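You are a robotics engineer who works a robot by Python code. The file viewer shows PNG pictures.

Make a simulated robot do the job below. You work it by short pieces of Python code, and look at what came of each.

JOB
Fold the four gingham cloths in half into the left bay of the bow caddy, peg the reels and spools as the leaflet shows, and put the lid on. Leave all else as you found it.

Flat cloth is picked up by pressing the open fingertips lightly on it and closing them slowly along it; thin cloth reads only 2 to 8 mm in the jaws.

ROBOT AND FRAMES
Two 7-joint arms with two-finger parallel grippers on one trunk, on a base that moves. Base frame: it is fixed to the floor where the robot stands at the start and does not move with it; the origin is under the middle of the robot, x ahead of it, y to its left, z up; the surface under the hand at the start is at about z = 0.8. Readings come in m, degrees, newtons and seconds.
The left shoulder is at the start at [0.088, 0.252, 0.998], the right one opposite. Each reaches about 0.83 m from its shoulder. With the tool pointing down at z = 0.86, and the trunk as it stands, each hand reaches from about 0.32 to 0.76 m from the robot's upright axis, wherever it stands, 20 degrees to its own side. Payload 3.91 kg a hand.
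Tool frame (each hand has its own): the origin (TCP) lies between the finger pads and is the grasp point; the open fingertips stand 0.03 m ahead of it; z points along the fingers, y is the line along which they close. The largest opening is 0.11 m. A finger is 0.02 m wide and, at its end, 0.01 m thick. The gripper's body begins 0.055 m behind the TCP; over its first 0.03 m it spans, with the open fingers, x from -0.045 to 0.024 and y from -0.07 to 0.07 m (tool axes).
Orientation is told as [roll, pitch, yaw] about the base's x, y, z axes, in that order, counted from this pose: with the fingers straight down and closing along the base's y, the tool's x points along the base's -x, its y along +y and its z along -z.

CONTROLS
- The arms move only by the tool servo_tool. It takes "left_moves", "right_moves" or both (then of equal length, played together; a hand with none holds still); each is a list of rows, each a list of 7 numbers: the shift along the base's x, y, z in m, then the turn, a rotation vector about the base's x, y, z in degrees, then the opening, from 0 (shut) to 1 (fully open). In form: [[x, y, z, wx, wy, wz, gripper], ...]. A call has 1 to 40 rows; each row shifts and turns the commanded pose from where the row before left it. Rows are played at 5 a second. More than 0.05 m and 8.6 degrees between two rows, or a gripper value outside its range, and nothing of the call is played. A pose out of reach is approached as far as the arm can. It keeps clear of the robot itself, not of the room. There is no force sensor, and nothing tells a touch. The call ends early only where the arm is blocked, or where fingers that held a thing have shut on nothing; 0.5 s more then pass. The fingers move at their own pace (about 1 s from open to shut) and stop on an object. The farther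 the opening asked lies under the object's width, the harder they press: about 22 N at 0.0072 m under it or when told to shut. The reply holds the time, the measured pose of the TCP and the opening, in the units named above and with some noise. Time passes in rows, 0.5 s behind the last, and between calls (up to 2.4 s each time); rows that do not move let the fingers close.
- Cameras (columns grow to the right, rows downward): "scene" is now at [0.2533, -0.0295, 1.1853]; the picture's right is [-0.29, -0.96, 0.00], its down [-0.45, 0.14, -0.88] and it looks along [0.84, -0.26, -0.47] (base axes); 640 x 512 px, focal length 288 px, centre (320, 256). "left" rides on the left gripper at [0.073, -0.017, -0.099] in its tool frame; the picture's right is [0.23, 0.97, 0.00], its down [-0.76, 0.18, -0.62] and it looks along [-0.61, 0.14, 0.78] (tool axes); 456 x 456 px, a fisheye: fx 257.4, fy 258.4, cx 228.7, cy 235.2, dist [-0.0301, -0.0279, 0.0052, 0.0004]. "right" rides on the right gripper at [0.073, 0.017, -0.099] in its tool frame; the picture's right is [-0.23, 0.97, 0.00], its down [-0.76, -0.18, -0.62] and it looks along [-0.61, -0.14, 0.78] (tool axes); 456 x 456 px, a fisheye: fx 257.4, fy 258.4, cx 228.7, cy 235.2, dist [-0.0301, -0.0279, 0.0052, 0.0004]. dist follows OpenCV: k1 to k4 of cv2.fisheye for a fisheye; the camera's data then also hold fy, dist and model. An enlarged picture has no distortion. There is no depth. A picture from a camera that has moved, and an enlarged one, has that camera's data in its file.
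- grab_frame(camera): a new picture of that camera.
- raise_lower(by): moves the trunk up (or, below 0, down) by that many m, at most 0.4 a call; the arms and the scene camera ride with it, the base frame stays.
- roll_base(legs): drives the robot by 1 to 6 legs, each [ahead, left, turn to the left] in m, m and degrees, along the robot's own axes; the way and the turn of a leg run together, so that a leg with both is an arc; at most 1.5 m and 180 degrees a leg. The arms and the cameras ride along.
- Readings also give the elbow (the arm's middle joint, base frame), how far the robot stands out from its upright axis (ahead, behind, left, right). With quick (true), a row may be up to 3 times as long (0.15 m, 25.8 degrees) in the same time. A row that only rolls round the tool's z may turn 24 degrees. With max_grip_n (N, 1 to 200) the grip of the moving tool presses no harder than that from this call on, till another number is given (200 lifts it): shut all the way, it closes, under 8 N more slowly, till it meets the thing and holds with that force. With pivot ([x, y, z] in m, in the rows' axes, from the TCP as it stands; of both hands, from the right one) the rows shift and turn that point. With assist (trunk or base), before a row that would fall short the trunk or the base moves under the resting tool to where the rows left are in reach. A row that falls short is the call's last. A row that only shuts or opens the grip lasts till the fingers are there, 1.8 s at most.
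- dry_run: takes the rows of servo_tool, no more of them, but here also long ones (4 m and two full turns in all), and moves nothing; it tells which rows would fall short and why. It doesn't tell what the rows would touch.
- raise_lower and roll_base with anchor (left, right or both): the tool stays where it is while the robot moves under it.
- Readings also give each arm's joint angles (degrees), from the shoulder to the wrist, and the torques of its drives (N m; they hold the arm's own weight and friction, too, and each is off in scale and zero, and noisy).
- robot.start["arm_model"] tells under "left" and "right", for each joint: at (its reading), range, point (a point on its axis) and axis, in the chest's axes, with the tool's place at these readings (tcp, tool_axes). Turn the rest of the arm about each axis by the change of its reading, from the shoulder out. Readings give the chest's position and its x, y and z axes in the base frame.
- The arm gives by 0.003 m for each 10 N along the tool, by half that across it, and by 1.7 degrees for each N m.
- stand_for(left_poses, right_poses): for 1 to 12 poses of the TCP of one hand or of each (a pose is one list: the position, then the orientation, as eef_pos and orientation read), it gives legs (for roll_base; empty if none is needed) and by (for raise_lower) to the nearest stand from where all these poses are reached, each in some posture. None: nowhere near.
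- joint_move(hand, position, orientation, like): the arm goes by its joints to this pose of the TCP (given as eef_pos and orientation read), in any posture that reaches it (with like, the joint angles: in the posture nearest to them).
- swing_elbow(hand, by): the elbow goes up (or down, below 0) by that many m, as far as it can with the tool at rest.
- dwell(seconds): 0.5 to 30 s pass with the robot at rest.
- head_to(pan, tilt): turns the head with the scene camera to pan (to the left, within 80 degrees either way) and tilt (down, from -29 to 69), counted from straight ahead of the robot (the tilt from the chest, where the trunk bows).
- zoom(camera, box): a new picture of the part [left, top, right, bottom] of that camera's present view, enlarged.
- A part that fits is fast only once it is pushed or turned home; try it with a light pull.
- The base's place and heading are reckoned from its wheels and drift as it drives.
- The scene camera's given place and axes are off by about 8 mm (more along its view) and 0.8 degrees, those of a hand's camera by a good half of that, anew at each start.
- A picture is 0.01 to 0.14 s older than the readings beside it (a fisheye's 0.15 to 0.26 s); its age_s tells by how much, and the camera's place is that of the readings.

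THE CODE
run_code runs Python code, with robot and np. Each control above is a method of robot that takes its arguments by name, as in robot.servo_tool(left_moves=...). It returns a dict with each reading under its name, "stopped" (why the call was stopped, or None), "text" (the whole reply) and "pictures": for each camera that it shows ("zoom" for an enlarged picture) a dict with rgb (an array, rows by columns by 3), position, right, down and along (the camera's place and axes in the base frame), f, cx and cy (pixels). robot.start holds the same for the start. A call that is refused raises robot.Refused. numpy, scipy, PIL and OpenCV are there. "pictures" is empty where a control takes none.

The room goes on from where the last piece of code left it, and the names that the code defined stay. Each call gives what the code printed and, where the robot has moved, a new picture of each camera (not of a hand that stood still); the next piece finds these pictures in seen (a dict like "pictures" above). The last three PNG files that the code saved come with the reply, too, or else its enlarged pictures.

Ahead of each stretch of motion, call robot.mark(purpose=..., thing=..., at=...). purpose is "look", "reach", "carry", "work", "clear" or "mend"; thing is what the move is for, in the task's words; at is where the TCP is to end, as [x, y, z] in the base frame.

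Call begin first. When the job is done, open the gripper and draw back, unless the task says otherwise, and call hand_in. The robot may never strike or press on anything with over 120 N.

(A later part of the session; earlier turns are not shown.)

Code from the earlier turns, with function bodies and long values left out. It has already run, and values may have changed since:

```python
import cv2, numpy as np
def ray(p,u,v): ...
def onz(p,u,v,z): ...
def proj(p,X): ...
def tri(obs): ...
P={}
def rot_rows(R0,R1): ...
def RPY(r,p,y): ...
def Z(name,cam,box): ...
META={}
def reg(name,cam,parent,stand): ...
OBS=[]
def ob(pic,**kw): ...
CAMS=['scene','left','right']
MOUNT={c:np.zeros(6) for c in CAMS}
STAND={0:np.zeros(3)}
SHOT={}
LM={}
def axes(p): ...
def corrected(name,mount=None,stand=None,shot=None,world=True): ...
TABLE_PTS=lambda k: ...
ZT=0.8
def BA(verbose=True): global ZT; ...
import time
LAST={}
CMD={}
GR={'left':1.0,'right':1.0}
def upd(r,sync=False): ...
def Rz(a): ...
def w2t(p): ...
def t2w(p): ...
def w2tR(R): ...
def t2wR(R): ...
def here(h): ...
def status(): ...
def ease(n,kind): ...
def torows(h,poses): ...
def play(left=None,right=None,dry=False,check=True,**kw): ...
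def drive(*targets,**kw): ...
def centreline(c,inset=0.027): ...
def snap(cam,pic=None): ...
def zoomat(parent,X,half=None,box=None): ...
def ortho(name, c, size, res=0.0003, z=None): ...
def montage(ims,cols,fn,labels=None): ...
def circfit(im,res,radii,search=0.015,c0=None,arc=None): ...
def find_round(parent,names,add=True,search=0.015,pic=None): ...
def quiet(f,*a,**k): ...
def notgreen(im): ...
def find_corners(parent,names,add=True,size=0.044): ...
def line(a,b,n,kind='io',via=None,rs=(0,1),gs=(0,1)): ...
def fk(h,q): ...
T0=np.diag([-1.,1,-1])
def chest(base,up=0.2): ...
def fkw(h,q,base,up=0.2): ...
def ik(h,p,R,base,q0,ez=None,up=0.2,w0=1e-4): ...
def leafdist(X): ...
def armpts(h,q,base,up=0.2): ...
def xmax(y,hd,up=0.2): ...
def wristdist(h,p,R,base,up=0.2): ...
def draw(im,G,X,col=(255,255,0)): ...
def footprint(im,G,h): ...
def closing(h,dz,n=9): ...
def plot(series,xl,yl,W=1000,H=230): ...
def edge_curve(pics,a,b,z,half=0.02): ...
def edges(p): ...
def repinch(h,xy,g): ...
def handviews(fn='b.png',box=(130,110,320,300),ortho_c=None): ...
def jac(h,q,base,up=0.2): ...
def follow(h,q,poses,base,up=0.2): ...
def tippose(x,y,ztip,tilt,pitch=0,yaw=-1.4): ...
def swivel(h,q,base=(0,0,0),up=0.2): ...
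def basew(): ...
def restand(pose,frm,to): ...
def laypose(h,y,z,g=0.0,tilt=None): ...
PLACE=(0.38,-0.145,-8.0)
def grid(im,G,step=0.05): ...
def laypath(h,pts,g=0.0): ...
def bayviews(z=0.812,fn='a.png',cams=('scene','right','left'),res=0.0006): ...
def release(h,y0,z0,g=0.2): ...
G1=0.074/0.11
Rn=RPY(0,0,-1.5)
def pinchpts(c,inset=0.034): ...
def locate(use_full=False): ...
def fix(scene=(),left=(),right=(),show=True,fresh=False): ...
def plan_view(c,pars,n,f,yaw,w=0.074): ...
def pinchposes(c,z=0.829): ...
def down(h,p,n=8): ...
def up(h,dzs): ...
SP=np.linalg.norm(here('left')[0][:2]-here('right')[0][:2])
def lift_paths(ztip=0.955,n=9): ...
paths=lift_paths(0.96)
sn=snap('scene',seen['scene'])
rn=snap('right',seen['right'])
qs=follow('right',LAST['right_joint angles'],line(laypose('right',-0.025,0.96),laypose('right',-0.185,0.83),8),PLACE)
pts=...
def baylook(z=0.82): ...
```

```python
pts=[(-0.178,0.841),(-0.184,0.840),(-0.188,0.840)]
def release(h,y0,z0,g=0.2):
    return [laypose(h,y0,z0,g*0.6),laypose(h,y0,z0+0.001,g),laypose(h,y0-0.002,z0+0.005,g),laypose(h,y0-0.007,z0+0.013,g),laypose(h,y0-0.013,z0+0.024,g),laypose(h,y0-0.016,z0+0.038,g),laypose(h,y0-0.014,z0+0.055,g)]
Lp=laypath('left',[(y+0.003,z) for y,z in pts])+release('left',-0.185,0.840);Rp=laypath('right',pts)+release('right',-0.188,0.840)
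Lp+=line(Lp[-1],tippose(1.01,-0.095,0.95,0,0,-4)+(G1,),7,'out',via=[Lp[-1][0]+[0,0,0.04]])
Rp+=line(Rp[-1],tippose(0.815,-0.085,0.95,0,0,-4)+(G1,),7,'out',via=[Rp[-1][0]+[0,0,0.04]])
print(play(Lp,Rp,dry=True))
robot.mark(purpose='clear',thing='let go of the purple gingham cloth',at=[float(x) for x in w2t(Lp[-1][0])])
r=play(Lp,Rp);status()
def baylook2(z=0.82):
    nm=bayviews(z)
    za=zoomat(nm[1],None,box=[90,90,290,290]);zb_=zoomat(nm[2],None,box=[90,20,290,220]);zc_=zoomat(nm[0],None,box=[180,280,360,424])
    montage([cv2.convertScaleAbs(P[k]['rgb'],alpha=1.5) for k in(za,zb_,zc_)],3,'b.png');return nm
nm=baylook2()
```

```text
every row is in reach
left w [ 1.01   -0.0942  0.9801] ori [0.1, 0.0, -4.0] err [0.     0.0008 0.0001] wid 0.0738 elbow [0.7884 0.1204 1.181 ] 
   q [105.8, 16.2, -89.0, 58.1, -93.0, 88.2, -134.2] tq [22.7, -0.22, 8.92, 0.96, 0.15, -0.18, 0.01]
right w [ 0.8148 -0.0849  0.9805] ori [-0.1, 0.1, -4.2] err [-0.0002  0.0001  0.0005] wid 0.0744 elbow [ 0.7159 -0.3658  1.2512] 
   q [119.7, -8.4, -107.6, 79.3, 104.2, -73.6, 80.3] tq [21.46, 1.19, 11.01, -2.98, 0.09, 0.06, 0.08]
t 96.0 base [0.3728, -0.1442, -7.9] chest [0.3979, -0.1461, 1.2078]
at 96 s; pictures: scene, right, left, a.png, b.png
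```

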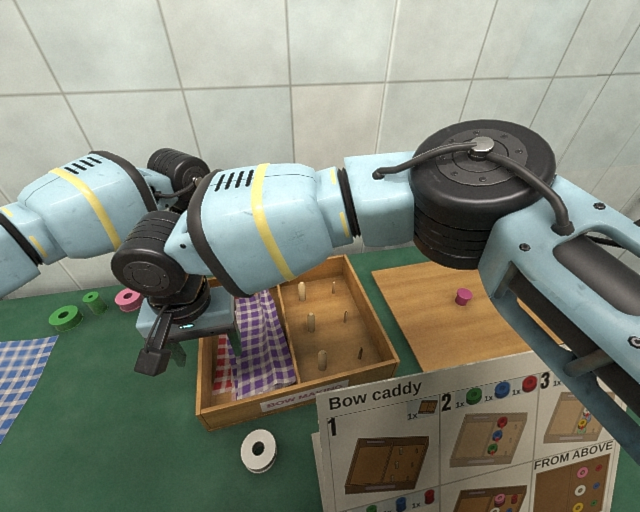

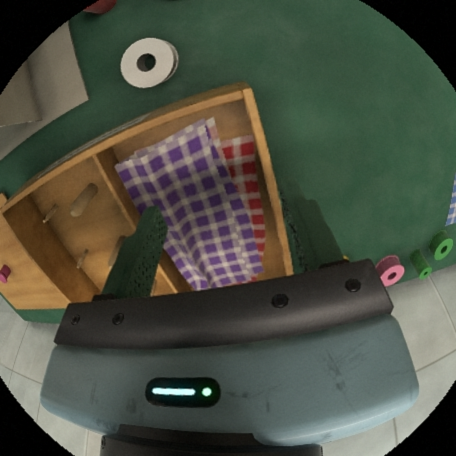

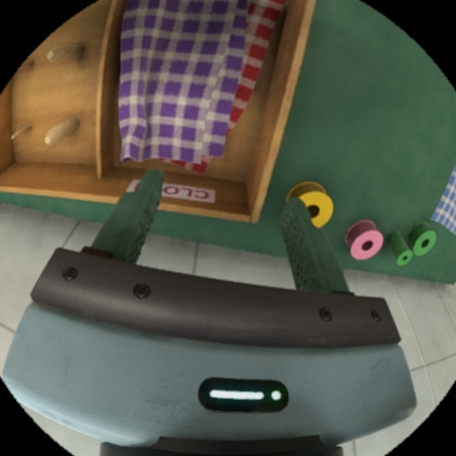

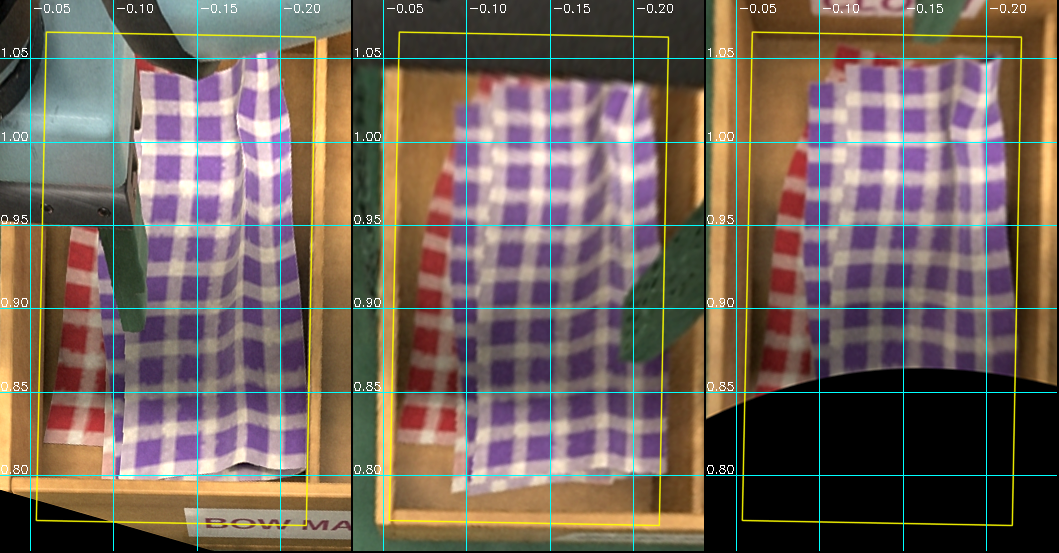

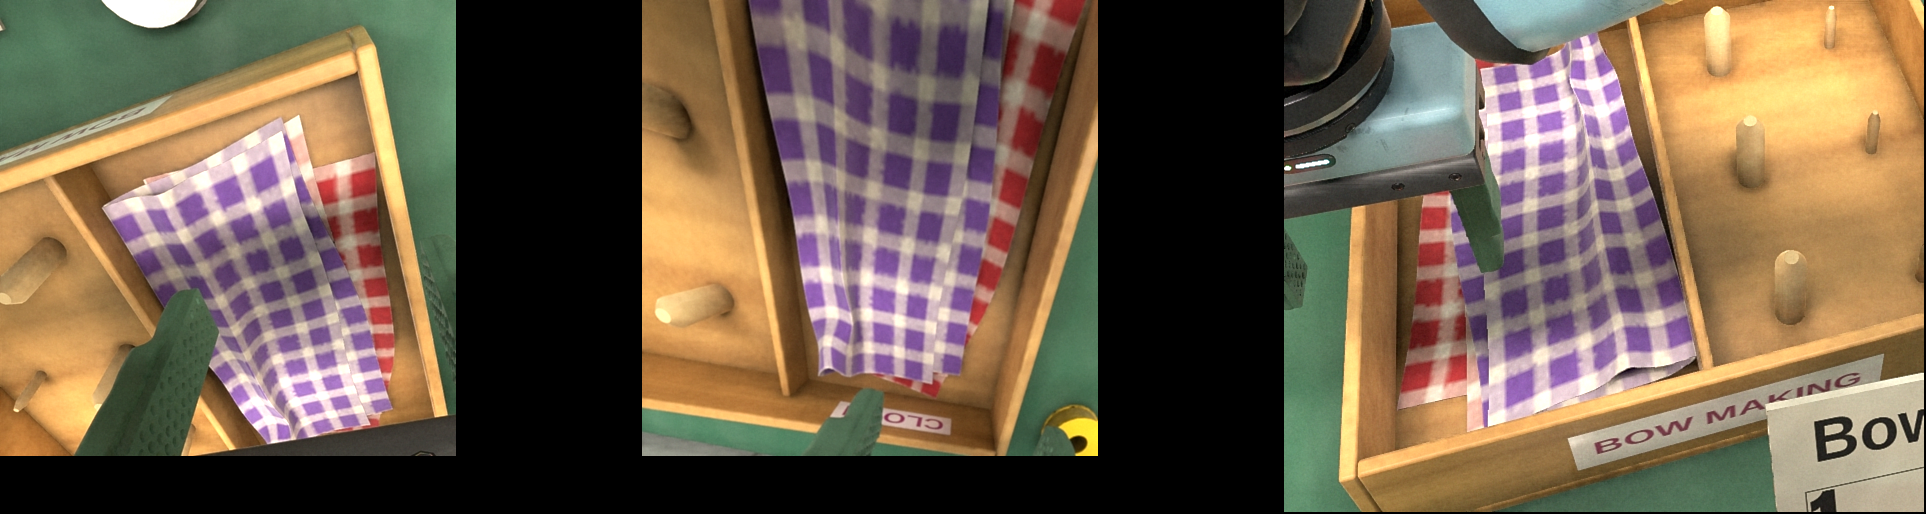

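```python
robot.mark(purpose='mend',thing='square the upper corner of the folded red gingham cloth',at=[float(x) for x in w2t([0.799,-0.098,0.841])])
a=(np.array([0.799,-0.122,0.856]),Rn,0.0)
Rp=line(here('right'),a,7,'io',via=[[0.80,-0.12,0.93]],gs=(0,0.5))+[(np.array([0.799,-0.122,z]),Rn,0.0) for z in(0.847,0.841)]
qs=follow('right',LAST['right_joint angles'],Rp,basew());print('leaf',min(leafdist(armpts('right',q,basew())) for q in qs),fkw('right',qs[-1],basew())[2][3])
```

```text
leaf 0.10180329564115444 [ 0.7193 -0.3823  1.1764]
at 96 s; pictures: none, as the robot has not moved
```

```python
r=play(None,Rp);status()
```

```text
left w [ 1.0097 -0.0946  0.9803] ori [0.1, -0.1, -4.0] err [-0.0003  0.0004  0.0003] wid 0.0738 elbow [0.7895 0.1202 1.1799] 
   q [106.2, 16.4, -88.9, 58.5, -93.0, 88.4, -133.9] tq [22.07, -0.92, 8.89, 0.37, 0.18, -0.18, 0.02]
right w [ 0.7992 -0.1215  0.842 ] ori [0.0, 0.2, -1.6] err [0.0002 0.0005 0.001 ] wid 0.0 elbow [ 0.7209 -0.3818  1.1782] 
   q [108.4, -6.2, -119.0, 81.6, 93.5, -61.3, 80.8] tq [20.93, -1.26, 9.14, -2.6, -0.17, 0.09, 0.18]
t 98.2 base [0.3728, -0.1443, -7.9] chest [0.3986, -0.1463, 1.2062]
at 98 s; pictures: scene, right
```

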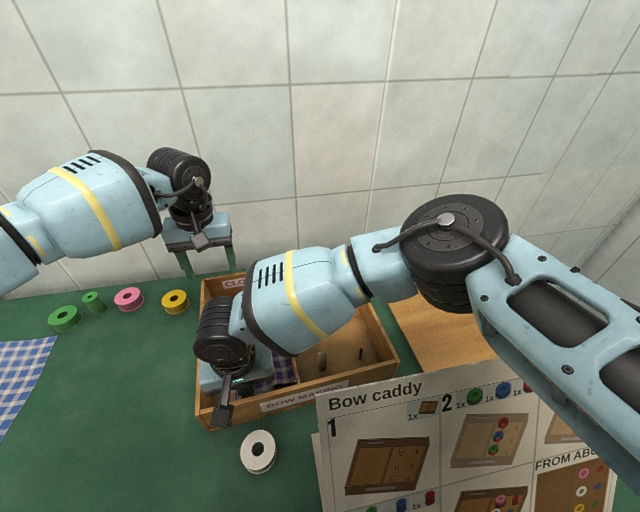

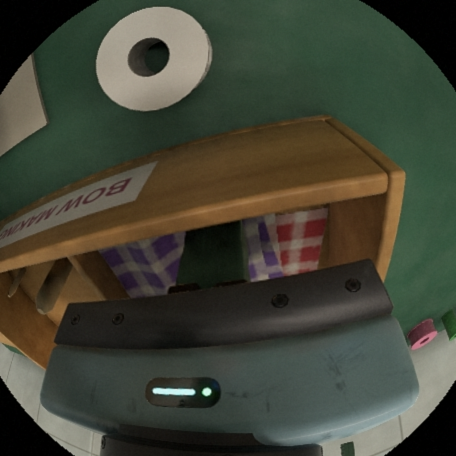

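```python
z0=0.8403
Rp=[(np.array([0.799+0.001*s,-0.122+0.025*s,z0]),Rn,0.0) for s in(0.08,0.25,0.45,0.65,0.85,1.0)]+[(np.array([0.800,-0.097,z]),Rn,0.0) for z in(0.844,0.854)]
Rp+=line(Rp[-1],tippose(0.815,-0.085,0.95,0,0,-4)+(G1,),6,'out',gs=(0.4,1))
r=play(None,Rp);status()
nm=baylook2(0.815)
```

```text
left w [ 1.0097 -0.0947  0.9801] ori [0.1, 0.0, -4.0] err [-0.0003  0.0003  0.0001] wid 0.0738 elbow [0.7887 0.1193 1.1808] 
   q [105.7, 16.2, -89.1, 58.1, -93.0, 88.2, -134.2] tq [22.94, -0.75, 8.71, 0.96, 0.17, -0.3, -0.02]
right w [ 0.8145 -0.0853  0.9803] ori [0.1, 0.0, -3.9] err [-0.0005 -0.0003  0.0003] wid 0.0744 elbow [ 0.716  -0.3675  1.2491] 
   q [119.3, -8.2, -107.3, 79.5, 103.7, -73.7, 80.2] tq [22.37, 1.52, 10.93, -3.15, 0.02, -0.15, 0.16]
t 101.5 base [0.3728, -0.1443, -7.9] chest [0.3978, -0.1464, 1.208]
at 101 s; pictures: scene, right, a.png, b.png
```

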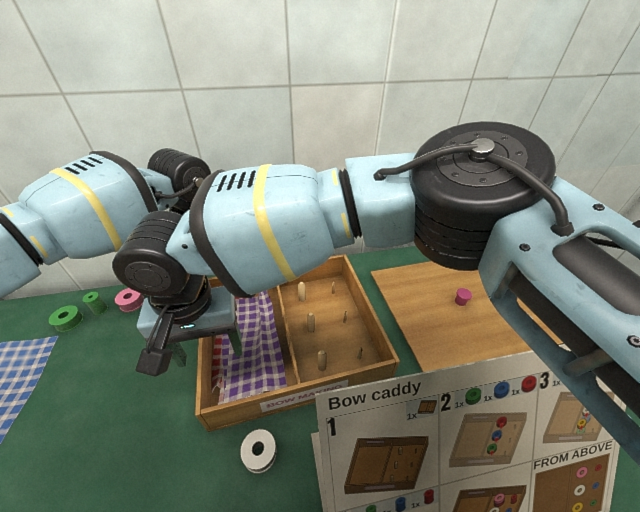

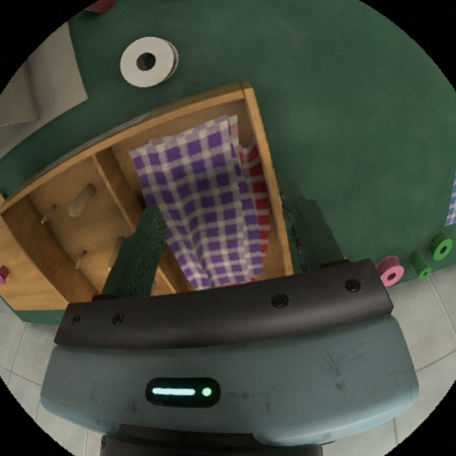

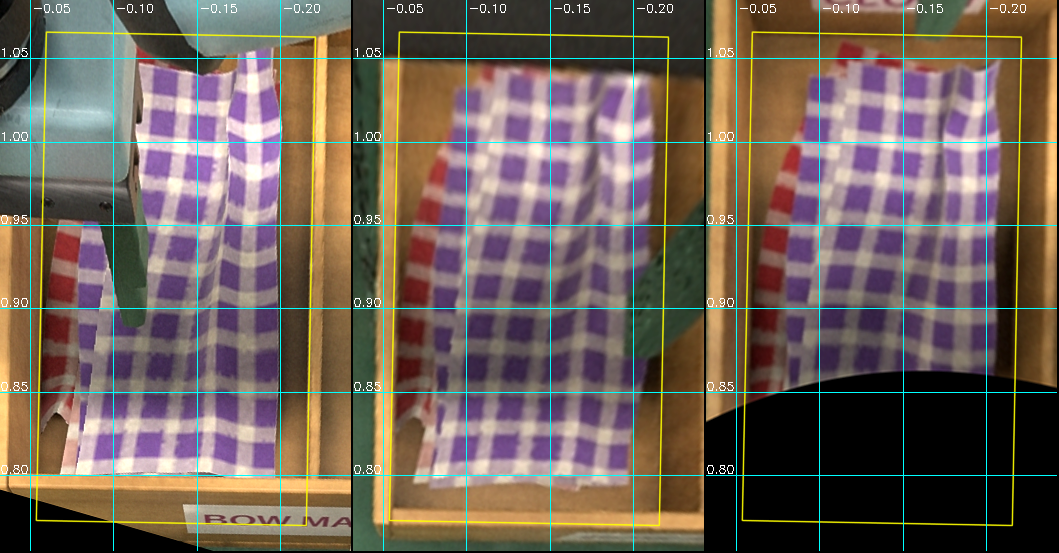

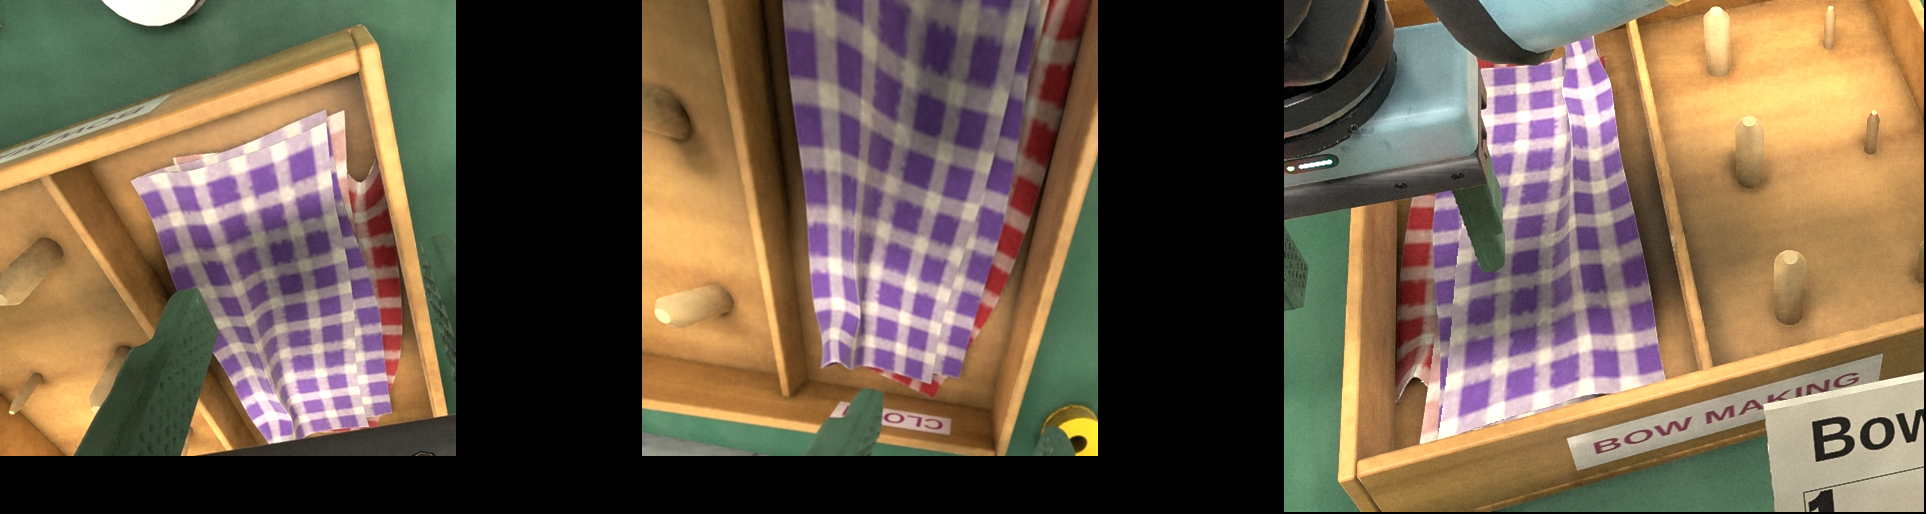

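```python
print('leg',tri([(corrected('1scene'),197,484),(corrected('3scene'),147,472)]),tri([(corrected('1scene'),131,335),(corrected('3scene'),28,398)]))
def pinchpts(c,inset=0.036):
    n=(LM[c+'NL']+LM[c+'NR'])/2;f=(LM[c+'FL']+LM[c+'FR'])/2;e=(f-n)/np.linalg.norm(f-n)
    return n+e*inset,f-e*inset,np.degrees(np.arctan2(e[1],e[0]))
pL,pR=pinchposes('b');print(pL[0],pR[0],pinchpts('b')[2])
for b in((0.415,0.345,-8),(0.42,0.35,-8)): print(b,xmax(b[1],b[2]),wristdist('left',pL[0],pL[1],b))
robot.mark(purpose='reach',thing='blue gingham cloth',at=[float(x) for x in w2t(pL[0])])
r=drive((0.417,0.35,-8));status()
```

```text
leg (array([ 0.5514,  0.6117, -0.0402]), [0.0003, 0.0003]) (array([0.5126, 0.5464, 0.7429]), [0.002, 0.002])
[1.042  0.4048 0.829 ] [0.8604 0.417  0.829 ] -3.8477072644117363
(0.415, 0.345, -8) 0.4299943464860872 0.6063285540856267
(0.42, 0.35, -8) 0.4304343464860872 0.6033534271597719
STOPPED stopped in leg 1: the robot was blocked (the scanner: something stands in the base's way); the commanded pose is now the measured one
legs [[-0.029  0.495 -0.147]] took 8.5 -> [0.4085, 0.3215, -7.8]
left w [1.046  0.3703 0.98  ] ori [0.1, 0.0, -3.9] err [0. 0. 0.] wid 0.0738 elbow [0.8242 0.5846 1.1809] 
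   q [105.7, 16.2, -89.1, 58.1, -93.0, 88.2, -134.2] tq [22.74, -0.5, 8.89, 1.01, 0.23, -0.2, 0.0]
right w [0.8508 0.3799 0.9803] ori [0.1, 0.0, -3.8] err [0. 0. 0.] wid 0.0744 elbow [0.7525 0.0974 1.2493] 
   q [119.3, -8.2, -107.3, 79.4, 103.7, -73.7, 80.1] tq [22.19, 1.05, 10.5, -3.49, -0.02, -0.06, 0.14]
t 110.0 base [0.4085, 0.3215, -7.8] chest [0.4343, 0.3182, 1.2082]
at 110 s; pictures: scene, right, left
```

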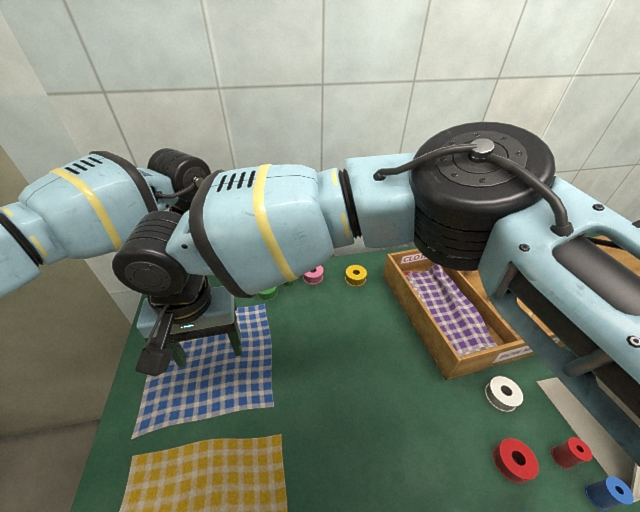

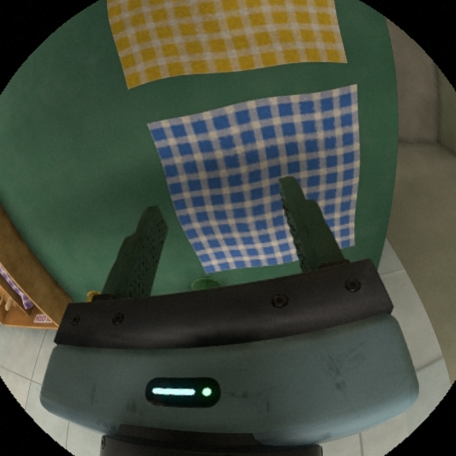

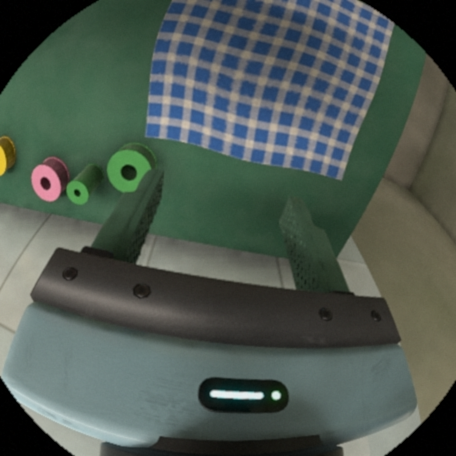

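```python
pars=fix(scene=['Rwhite','Rred','Sred','Ryellow','bNL','bNR','bFR','yFR','yFL'],left=['Rpink','Rgreen','bFL','bFR'],right=['bNL','bNR','bFR','bFL','yFR','yFL'])
pL,pR=pinchposes('b');n,f,yaw=pinchpts('b');plan_view('b',pars,pR[0],pL[0],yaw)
Lp=down('left',pL);Rp=down('right',pR);print(play(Lp,Rp,dry=True))
print(np.round(follow('right',LAST['right_joint angles'],Rp,basew())[-1]))
```

```text
stand 5 [0.0041 0.0005] -0.001866034144460853 cost 4.8 base [ 0.413  0.322 -7.802] {'249left': array([ 0.0003,  0.0005, -0.0002]), '254right': array([ 0.0003,  0.0011, -0.0001])}
every row is in reach
[ 101.  -20. -117.   57.   97.  -65.   74.]
at 110 s; pictures: scene, m.png, a.png
```

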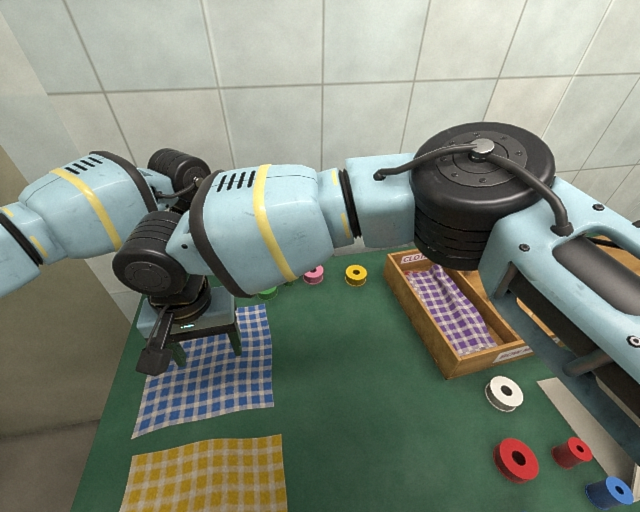

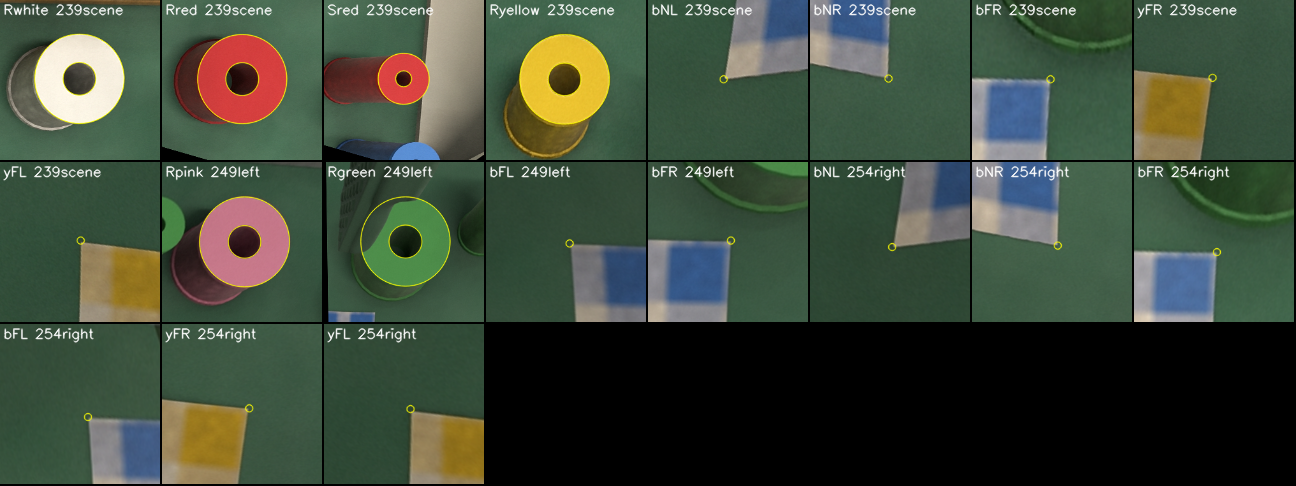

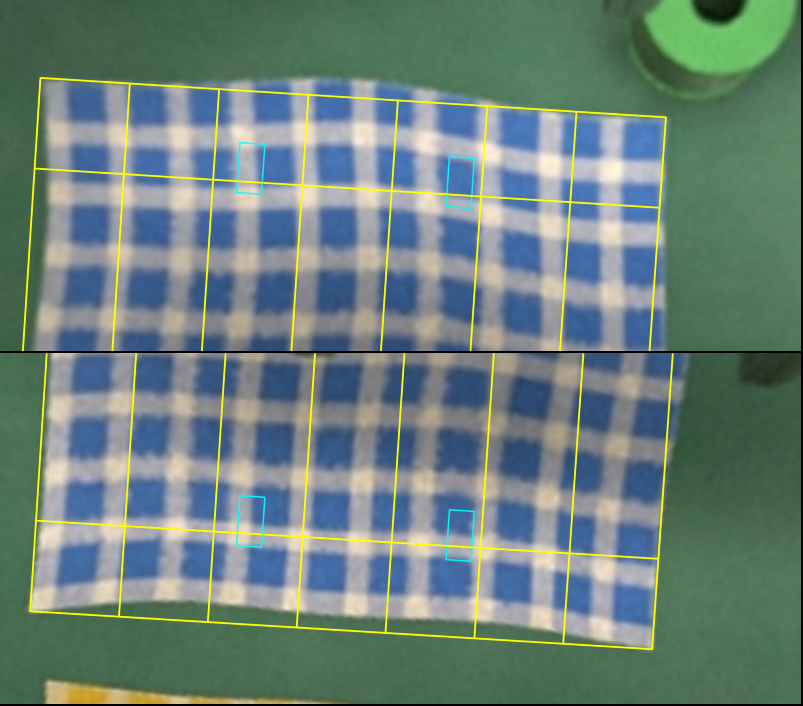

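```python
ims=[];TIPZ={}
for h in('left','right'):
    par=pars[h];p=np.array(LAST[h+'_eef_pos']);R=RPY(*LAST[h+'_orientation']).as_matrix()@T0;w=LAST[h+'_width']
    for s in(-1,1):
        X=p+R@[0.01,s*(w/2+0.004),0.022];u,v=proj(P[par],X)[0]
        zn=zoomat(par,None,box=[u-38,v-38,u+38,v+38]);TIPZ[h,s]=(zn,p,R,w);im=cv2.convertScaleAbs(P[zn]['rgb'],alpha=2.0)
        for q,col in((P[zn],(255,0,0)),(corrected(zn,world=False,shot={}),(0,255,255))):
            pts=proj(q,[p+R@[x,s*y,z] for x,y,z in((.01,w/2,0.0),(.01,w/2,.03),(.01,w/2+.01,.03),(.01,w/2+.01,0.0),(.01,w/2+.01,.03),(-.01,w/2+.01,.03),(-.01,w/2,.03),(.01,w/2,.03),(-.01,w/2,.03),(-.01,w/2,0))])
            cv2.polylines(im,[(pts*16).astype(np.int32)],False,col,1,cv2.LINE_AA,4)
        ims.append(im)
montage(ims,4,'a.png')
```

```text
at 110 s; pictures: a.png
```

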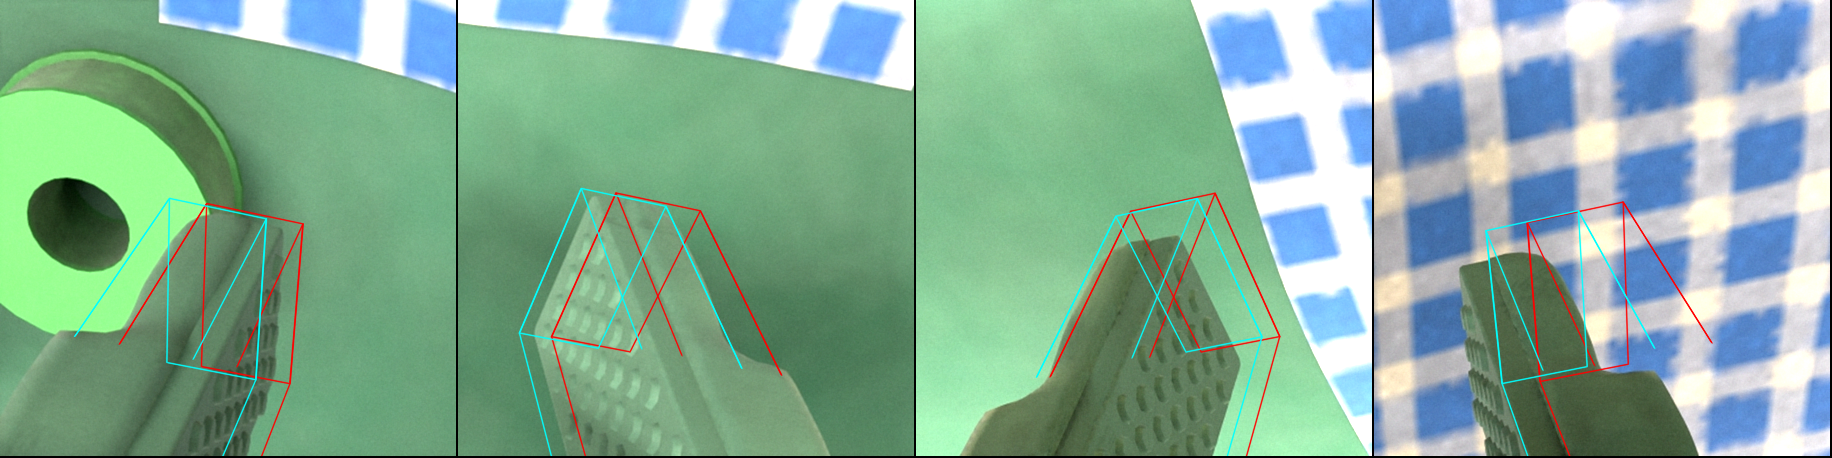

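```python
from scipy.sparse import lil_matrix
TIPOBS=[]
for (h,s),lst in {('left',-1):[(0.0095,283,228)],('left',1):[(0.0095,137,197),(-0.0095,78,337)],('right',-1):[(0.0095,262,236),(-0.0095,324,360)],('right',1):[(0.0095,86,266)]}.items():
    zn,p,R,w=TIPZ[h,s]
    for x,u,v in lst: TIPOBS.append((zn,p+R@[x,s*w/2,0.0292],u,v))
ARM={'left':np.zeros(6),'right':np.zeros(6),'scene':np.zeros(6)}
def rv2m(v): return cv2.Rodrigues(np.asarray(v,float))[0]
def corrected(name,mount=None,stand=None,shot=None,world=True,arm=None):
    p=P[name];m=META[name];A=axes(P[m['parent']])
    mo=(mount or MOUNT)[m['cam']]; sh=(shot if shot is not None else SHOT).get(m['parent'],np.zeros(6))+(arm or ARM)[m['cam']]
    Rw=rv2m(sh[3:])@A@rv2m(mo[3:])@np.linalg.inv(A)
    pos=np.array(p['position'])+A@mo[:3]+sh[:3]; B=Rw@axes(p)
    if world:
        st=(stand or STAND).get(m['stand'],np.zeros(3)); R_=rv2m([0,0,st[2]])
        pos=R_@pos+[st[0],st[1],0]; B=R_@B
    q=dict(p); q.update(position=pos,right=B[:,0],down=B[:,1],along=B[:,2]); return q
ZERO={c:np.zeros(6) for c in CAMS}
def shotsig(s): return np.array([.0007]*3+[.001]*3) if META[s]['cam']=='scene' else np.array([.0015]*3+[.003]*3)
def BA(verbose=True):
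    global ZT
    names=sorted({o[1] for o in OBS}); pics=sorted({o[0] for o in OBS}); shots=sorted({META[p]['parent'] for p in pics}); stands=sorted({META[p]['stand'] for p in pics}-{0})
    for n_ in names:
        if n_ not in LM:
            oo=[(corrected(o[0]),o[2],o[3]) for o in OBS if o[1]==n_]
            LM[n_]=onz(*oo[0],0.8) if (TABLE_PTS(n_) or len(oo)<2) else tri(oo)[0]
    idx={n_:i for i,n_ in enumerate(names)};by={p:[o for o in OBS if o[0]==p] for p in pics}
    kS=30;kT=kS+6*len(shots);kZ=kT+3*len(stands);kL=kZ+1
    x0=np.concatenate([MOUNT[c] for c in CAMS]+[ARM['left'],ARM['right']]+[SHOT.get(s,np.zeros(6)) for s in shots]+[STAND.get(s,np.zeros(3)) for s in stands]+[[ZT]]+[LM[n_] for n_ in names])
    def unpack(x):
        mo={c:x[6*i:6*i+6] for i,c in enumerate(CAMS)};ar={'left':x[18:24],'right':x[24:30],'scene':np.zeros(6)}
        sh={s:x[kS+6*i:kS+6*i+6] for i,s in enumerate(shots)};st={0:np.zeros(3)};st.update({s:x[kT+3*i:kT+3*i+3] for i,s in enumerate(stands)})
        return mo,ar,sh,st,x[kZ],x[kL:].reshape(-1,3)
    SIG={p:np.hypot(1.1 if p.startswith('z') else 0.8,0.0004*P[p]['f']/np.linalg.norm(np.array([LM[o[1]] for o in by[p]])-P[p]['position'],axis=1))[:,None] for p in pics}
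    def res(x,mode=None):
        mo,ar,sh,st,zt,L=unpack(x);R=[];D=[];dep=[]
        for p in pics:
            q=corrected(p,mo,st,sh,True,ar); e=proj(q,L[[idx[o[1]] for o in by[p]]])-np.array([o[2:4] for o in by[p]])
            R.append((e/SIG[p]).ravel())
            if mode=='detail': D+=[(p,o[1],np.round(ee,1)) for o,ee in zip(by[p],e/SIG[p])]
            if mode=='dep':
                m=META[p];ci=CAMS.index(m['cam']);base_=list(range(6*ci,6*ci+6))+(list(range(12+6*ci,18+6*ci)) if ci else [])+[kS+6*shots.index(m['parent'])+j for j in range(6)]+([kT+3*stands.index(m['stand'])+j for j in range(3)] if m['stand'] else [])
                for o in by[p]: dep+=[base_+[kL+3*idx[o[1]]+j for j in range(3)]]*2
        if mode=='detail': return D
        for zn,X,u,v in TIPOBS:
            R.append((proj(corrected(zn,mo,None,{},False,ZERO),X)[0]-[u,v])/4.0);ci=CAMS.index(META[zn]['cam']);dep+=[list(range(6*ci,6*ci+6))]*2
        sg=np.concatenate([(1 if c=='scene' else 0.6)*np.array([.005,.005,.007,.009,.009,.009]) for c in CAMS]+[[.003]*3+[.004]*3]*2+[shotsig(s) for s in shots]+[[.05]*3]*len(stands))
        R.append(x[:kZ]/sg);dep+=[[i] for i in range(kZ)]
        tp=[n_ for n_ in names if TABLE_PTS(n_)]
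        R.append([(L[idx[n_],2]-zt-(0.002 if n_[0] in 'rpby' else 0))/0.001 for n_ in tp]);dep+=[[kZ,kL+3*idx[n_]+2] for n_ in tp]
        R.append([(zt-0.8)/0.01]);dep.append([kZ]);R.append((L[:,2]-0.83)/0.5);dep+=[[kL+3*i+2] for i in range(len(L))]
        return dep if mode=='dep' else np.concatenate(R)
    dep=res(x0,'dep');Sp=lil_matrix((len(dep),len(x0)),dtype=int)
    for i,d in enumerate(dep): Sp[i,d]=1
    from scipy.optimize._numdiff import approx_derivative,group_columns
    Sp=Sp.tocsr();grp=group_columns(Sp);x=x0.copy()
    for it in range(8):
        r_=res(x);J=approx_derivative(res,x,method='2-point',abs_step=1e-6,f0=r_,sparsity=(Sp,grp)).toarray();w=(1+(r_/2)**2)**-0.25
        dx=np.linalg.lstsq(J*w[:,None],-r_*w,rcond=None)[0];x+=dx
        if np.abs(dx).max()<2e-5: break
    mo,ar,sh,st,ZT,L=unpack(x);MOUNT.update(mo);ARM.update(ar);SHOT.update(sh);STAND.update(st)
    for n_ in names: LM[n_]=L[idx[n_]]
    if verbose:
        print('cost',round(0.5*np.sum(res(x)**2),1),'ZT',ZT)
        for c in CAMS: print(c,mo[c][:3],np.degrees(mo[c][3:]),'arm',ar[c][:3],np.degrees(ar[c][3:]))
        print('stands',{k:np.round(np.r_[st[k][:2],np.degrees(st[k][2])],4) for k in stands[-3:]})
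        print('outliers',[d for d in res(x,'detail') if np.abs(d[2]).max()>2.5])
t0=time.time();BA();print(time.time()-t0)
print([np.round(proj(corrected(zn,None,None,{},False,ZERO),X)[0]-[u,v]) for zn,X,u,v in TIPOBS])
for s in SHOT:
    if META[s]['cam']!='scene': print(s,SHOT[s][:3]+ARM[META[s]['cam']][:3],np.degrees(SHOT[s][3:]+ARM[META[s]['cam']][3:]))
for k in('cFLt','cBLt','pegF','pegM','pegB','thinF','thinM','thinB','Rwhite','Rgreen','Rpink','Sgreen'): print(k,LM[k])
```

```text
cost 101.7 ZT 0.795781187536379
scene [0.0034 0.0025 0.0064] [ 0.3043  0.5355 -0.1931] arm [0. 0. 0.] [0. 0. 0.]
left [ 0.0017  0.001  -0.0003] [0.2983 0.1379 0.0304] arm [-0.0001  0.0036  0.0003] [0.0752 0.1128 0.0629]
right [ 0.0057 -0.003  -0.0061] [-0.1368  0.0166  0.1398] arm [ 0.0017 -0.0005  0.0011] [-0.0398 -0.1557 -0.0587]
stands {3: array([0.0029, 0.0008, 0.1111]), 4: array([ 0.0041, -0.    ,  0.0588]), 5: array([ 0.0031,  0.0007, -0.009 ])}
outliers [('z_caddy1', 'cFLb', array([-3. , -0.4])), ('z_caddy1', 'cBRt', array([2.8, 2. ])), ('z_r_base', 'Rred', array([2.8, 1.5]))]
2.4833743572235107
[array([-1.,  1.]), array([1., 1.]), array([-0., -2.]), array([-1., -4.]), array([-0.,  1.]), array([2., 1.])]
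0left [0.0001 0.0035 0.0015] [-0.0452  0.0723  0.1004]
0right [ 0.0012 -0.0008  0.0018] [-0.141  -0.0804 -0.0624]
3left [-0.0001  0.0033  0.0001] [0.0477 0.1467 0.0133]
3right [ 0.0021 -0.0011  0.0012] [-0.1553 -0.2068 -0.0006]
12left [ 0.0008  0.0039 -0.0006] [0.0974 0.1485 0.0285]
13right [ 0.0009 -0.0007  0.0005] [-0.0707 -0.0187 -0.0657]
81right [0.0006 0.0002 0.0015] [ 0.268  -0.0194 -0.138 ]
89right [ 0.0018 -0.0013  0.0007] [-0.0631 -0.1558 -0.0562]
90left [0.0001 0.0042 0.0008] [0.14   0.0781 0.023 ]
124right [ 0.0023 -0.0002  0.0009] [-0.0586 -0.2583 -0.0258]
125left [-0.0005  0.0036  0.0004] [0.0872 0.1266 0.1315]
181left [-0.0001  0.0036  0.0003] [0.1037 0.112  0.0686]
187right [ 0.0023 -0.0003  0.0012] [-0.0397 -0.2553 -0.0607]
209left [-0.0006  0.0038  0.0003] [0.1139 0.1641 0.0902]
214right [ 0.0024 -0.0004  0.001 ] [-0.0223 -0.2105 -0.094 ]
249left [0.    0.004 0.   ] [0.093  0.1162 0.0838]
254right [ 0.0021 -0.      0.0012] [-0.0299 -0.274  -0.0591]
cFLt [ 0.7649 -0.0433  0.8788]
cBLt [ 1.0737 -0.0493  0.8774]
pegF [ 0.8219 -0.272   0.865 ]
pegM [ 0.9159 -0.2737  0.8653]
pegB [ 1.0094 -0.2754  0.8658]
thinF [ 0.8204 -0.3549  0.8459]
thinM [ 0.9146 -0.3563  0.845 ]
thinB [ 1.0084 -0.3578  0.8459]
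Rwhite [ 0.7079 -0.1288  0.8233]
Rgreen [1.099  0.2712 0.8237]
Rpink [1.1217 0.14   0.8239]
Sgreen [1.1181 0.21   0.8469]
at 110 s; pictures: none, as the robot has not moved
```

```python
def aoff(h): return np.r_[ARM[h][:2],0]
def here(h): return t2w(CMD[h][0]+aoff(h)),t2wR(CMD[h][1]),GR[h]
def tool(h): return t2w(np.array(LAST[h+'_eef_pos'])+aoff(h))
def torows(h,poses):
    p0,R0=CMD[h];rows=[]
    for p,R,g in poses:
        p=w2t(p)-aoff(h);R=w2tR(R)
        rows.append([float(x) for x in list(p-p0)+list((R*R0.inv()).as_rotvec(degrees=True))+[min(1,max(0,g))]]);p0,R0=p,R
    return rows,(p0,R0)
def status():
    for h in('left','right'):
        print(h,'w',tool(h),'ori',LAST[h+'_orientation'],'err',np.array(LAST[h+'_eef_pos'])-CMD[h][0],'wid',LAST[h+'_width'],'elbow',t2w(LAST[h+'_elbow']),'\n   q',LAST[h+'_joint angles'],'tq',LAST[h+'_joint torques'])
    print('t',LAST['time_s'],'base',np.round(basew(),3),'chest z',LAST['chest position'][2])
def footprint(im,G,h):
    p=tool(h);R=t2wR(RPY(*LAST[h+'_orientation']));w=LAST[h+'_width']/2
    for s in(-1,1): draw(im,G,[p+R.apply([x,s*y,0]) for x,y in((-.01,w),(.01,w),(.01,w+.01),(-.01,w+.01))],(0,255,255))
def bayviews(z=0.812,fn='a.png',cams=('scene','right','left'),res=0.0006):
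    ims=[];names=[]
    for c in cams:
        par=snap(c);names.append(par)
        pic=zoomat(par,[0.92,-0.14,z],half=95) if c=='scene' else par
        im,G=ortho(pic,[0.92,-0.135,z],(0.33,0.21),res);im=cv2.convertScaleAbs(im,alpha=1.4)
        draw(im,G,[[0.772,-0.0515,z],[1.065,-0.0572,z],[1.062,-0.2187,z],[0.769,-0.213,z]]);ims.append(grid(im,G))
    montage(ims,3,fn,None);return names
pL,pR=pinchposes('b');pR=(pR[0]+[0,0,-0.001],)+pR[1:]
Lp=down('left',pL);Rp=down('right',pR)
robot.mark(purpose='reach',thing='blue gingham cloth',at=[float(x) for x in w2t(pL[0])])
r=play(Lp,Rp);status()
```

```text
left w [1.0395 0.4057 0.8312] ori [0.0, -0.1, -3.9] err [-0.0002 -0.0006  0.0022] wid 0.0735 elbow [0.8092 0.5884 1.1071] 
   q [92.6, 16.6, -92.7, 51.9, -98.2, 74.3, -139.3] tq [18.41, -0.89, 6.98, 2.41, 0.15, -0.3, 0.07]
right w [0.8591 0.4189 0.8299] ori [0.3, -0.1, -3.9] err [ 0.     -0.0001  0.0019] wid 0.0744 elbow [0.7332 0.1546 1.1191] 
   q [95.3, -18.0, -108.1, 57.5, 85.9, -71.2, 74.4] tq [18.91, -3.67, 8.13, -0.54, 0.28, -0.07, 0.1]
t 112.3 base [ 0.412  0.322 -7.809] chest z 1.2088
at 112 s; pictures: scene, right, left
```

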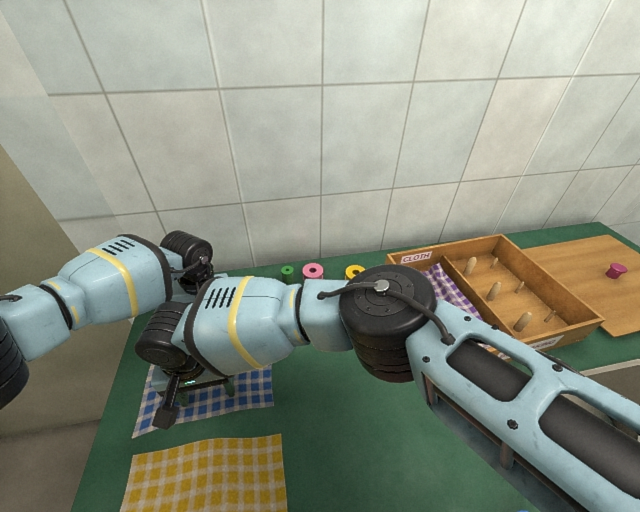

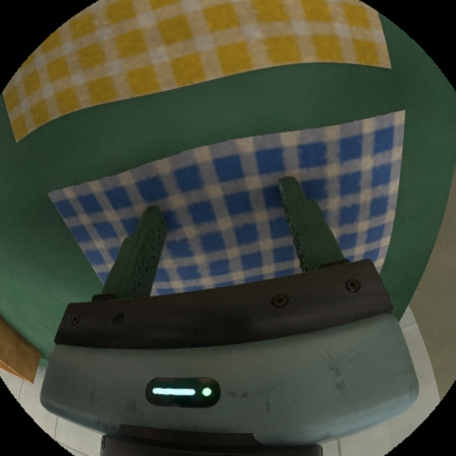

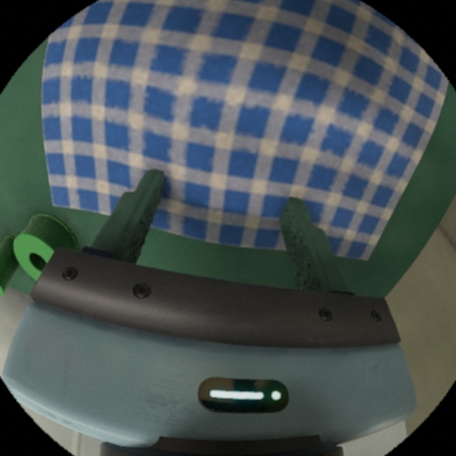

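```python
def pinchview(c,fn='a.png'):
    ims=[];out=[]
    for h in('left','right'):
        par=snap(h);ctr=tool(h);out.append(par)
        im,G=ortho(par,[ctr[0]-(0.03 if h=='left' else 0),ctr[1],ZT+0.003],(0.16,0.32),0.0004);im=cv2.convertScaleAbs(im,alpha=1.5);footprint(im,G,h)
        draw(im,G,[LM[c+k] for k in('NL','NR','FR','FL')]);ims.append(im)
    montage(ims,1,fn);return out
pv=pinchview('b')
```

```text
at 112 s; pictures: a.png
```

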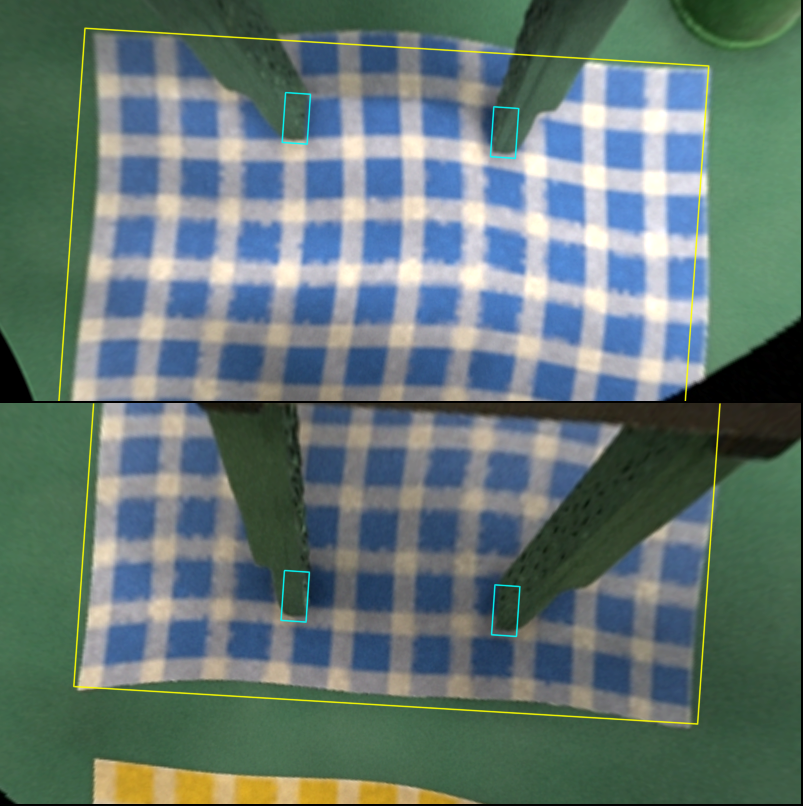

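```python
robot.mark(purpose='work',thing='pinch the blue gingham cloth along its centre line',at=[float(x) for x in w2t(pL[0])])
def closeto(h,g1,n,dz=0):
    p,R,g=here(h);return [(p+[0,0,dz],R,g+(g1-g)*(i+1)/n) for i in range(n)]
r=play(closeto('left',0.40,6),closeto('right',0.40,6),check=False);status()
pv=pinchview('b')
```

```text
left w [1.0397 0.4054 0.8314] ori [-0.1, 0.0, -4.1] err [ 0.     -0.0009  0.0024] wid 0.0428 elbow [0.8101 0.5884 1.107 ] 
   q [92.6, 16.5, -92.7, 51.9, -98.1, 74.4, -139.4] tq [19.09, -0.56, 5.97, 1.64, 0.15, 0.03, 0.0]
right w [0.859  0.4193 0.8299] ori [0.1, 0.1, -4.1] err [-0.0001  0.0003  0.0019] wid 0.0425 elbow [0.7332 0.1556 1.1189] 
   q [95.2, -18.1, -107.9, 57.4, 85.8, -71.6, 74.5] tq [19.25, -2.91, 7.13, -0.55, -0.01, -0.33, 0.15]
t 114.8 base [ 0.412  0.322 -7.809] chest z 1.2086
at 115 s; pictures: scene, right, left, a.png
```

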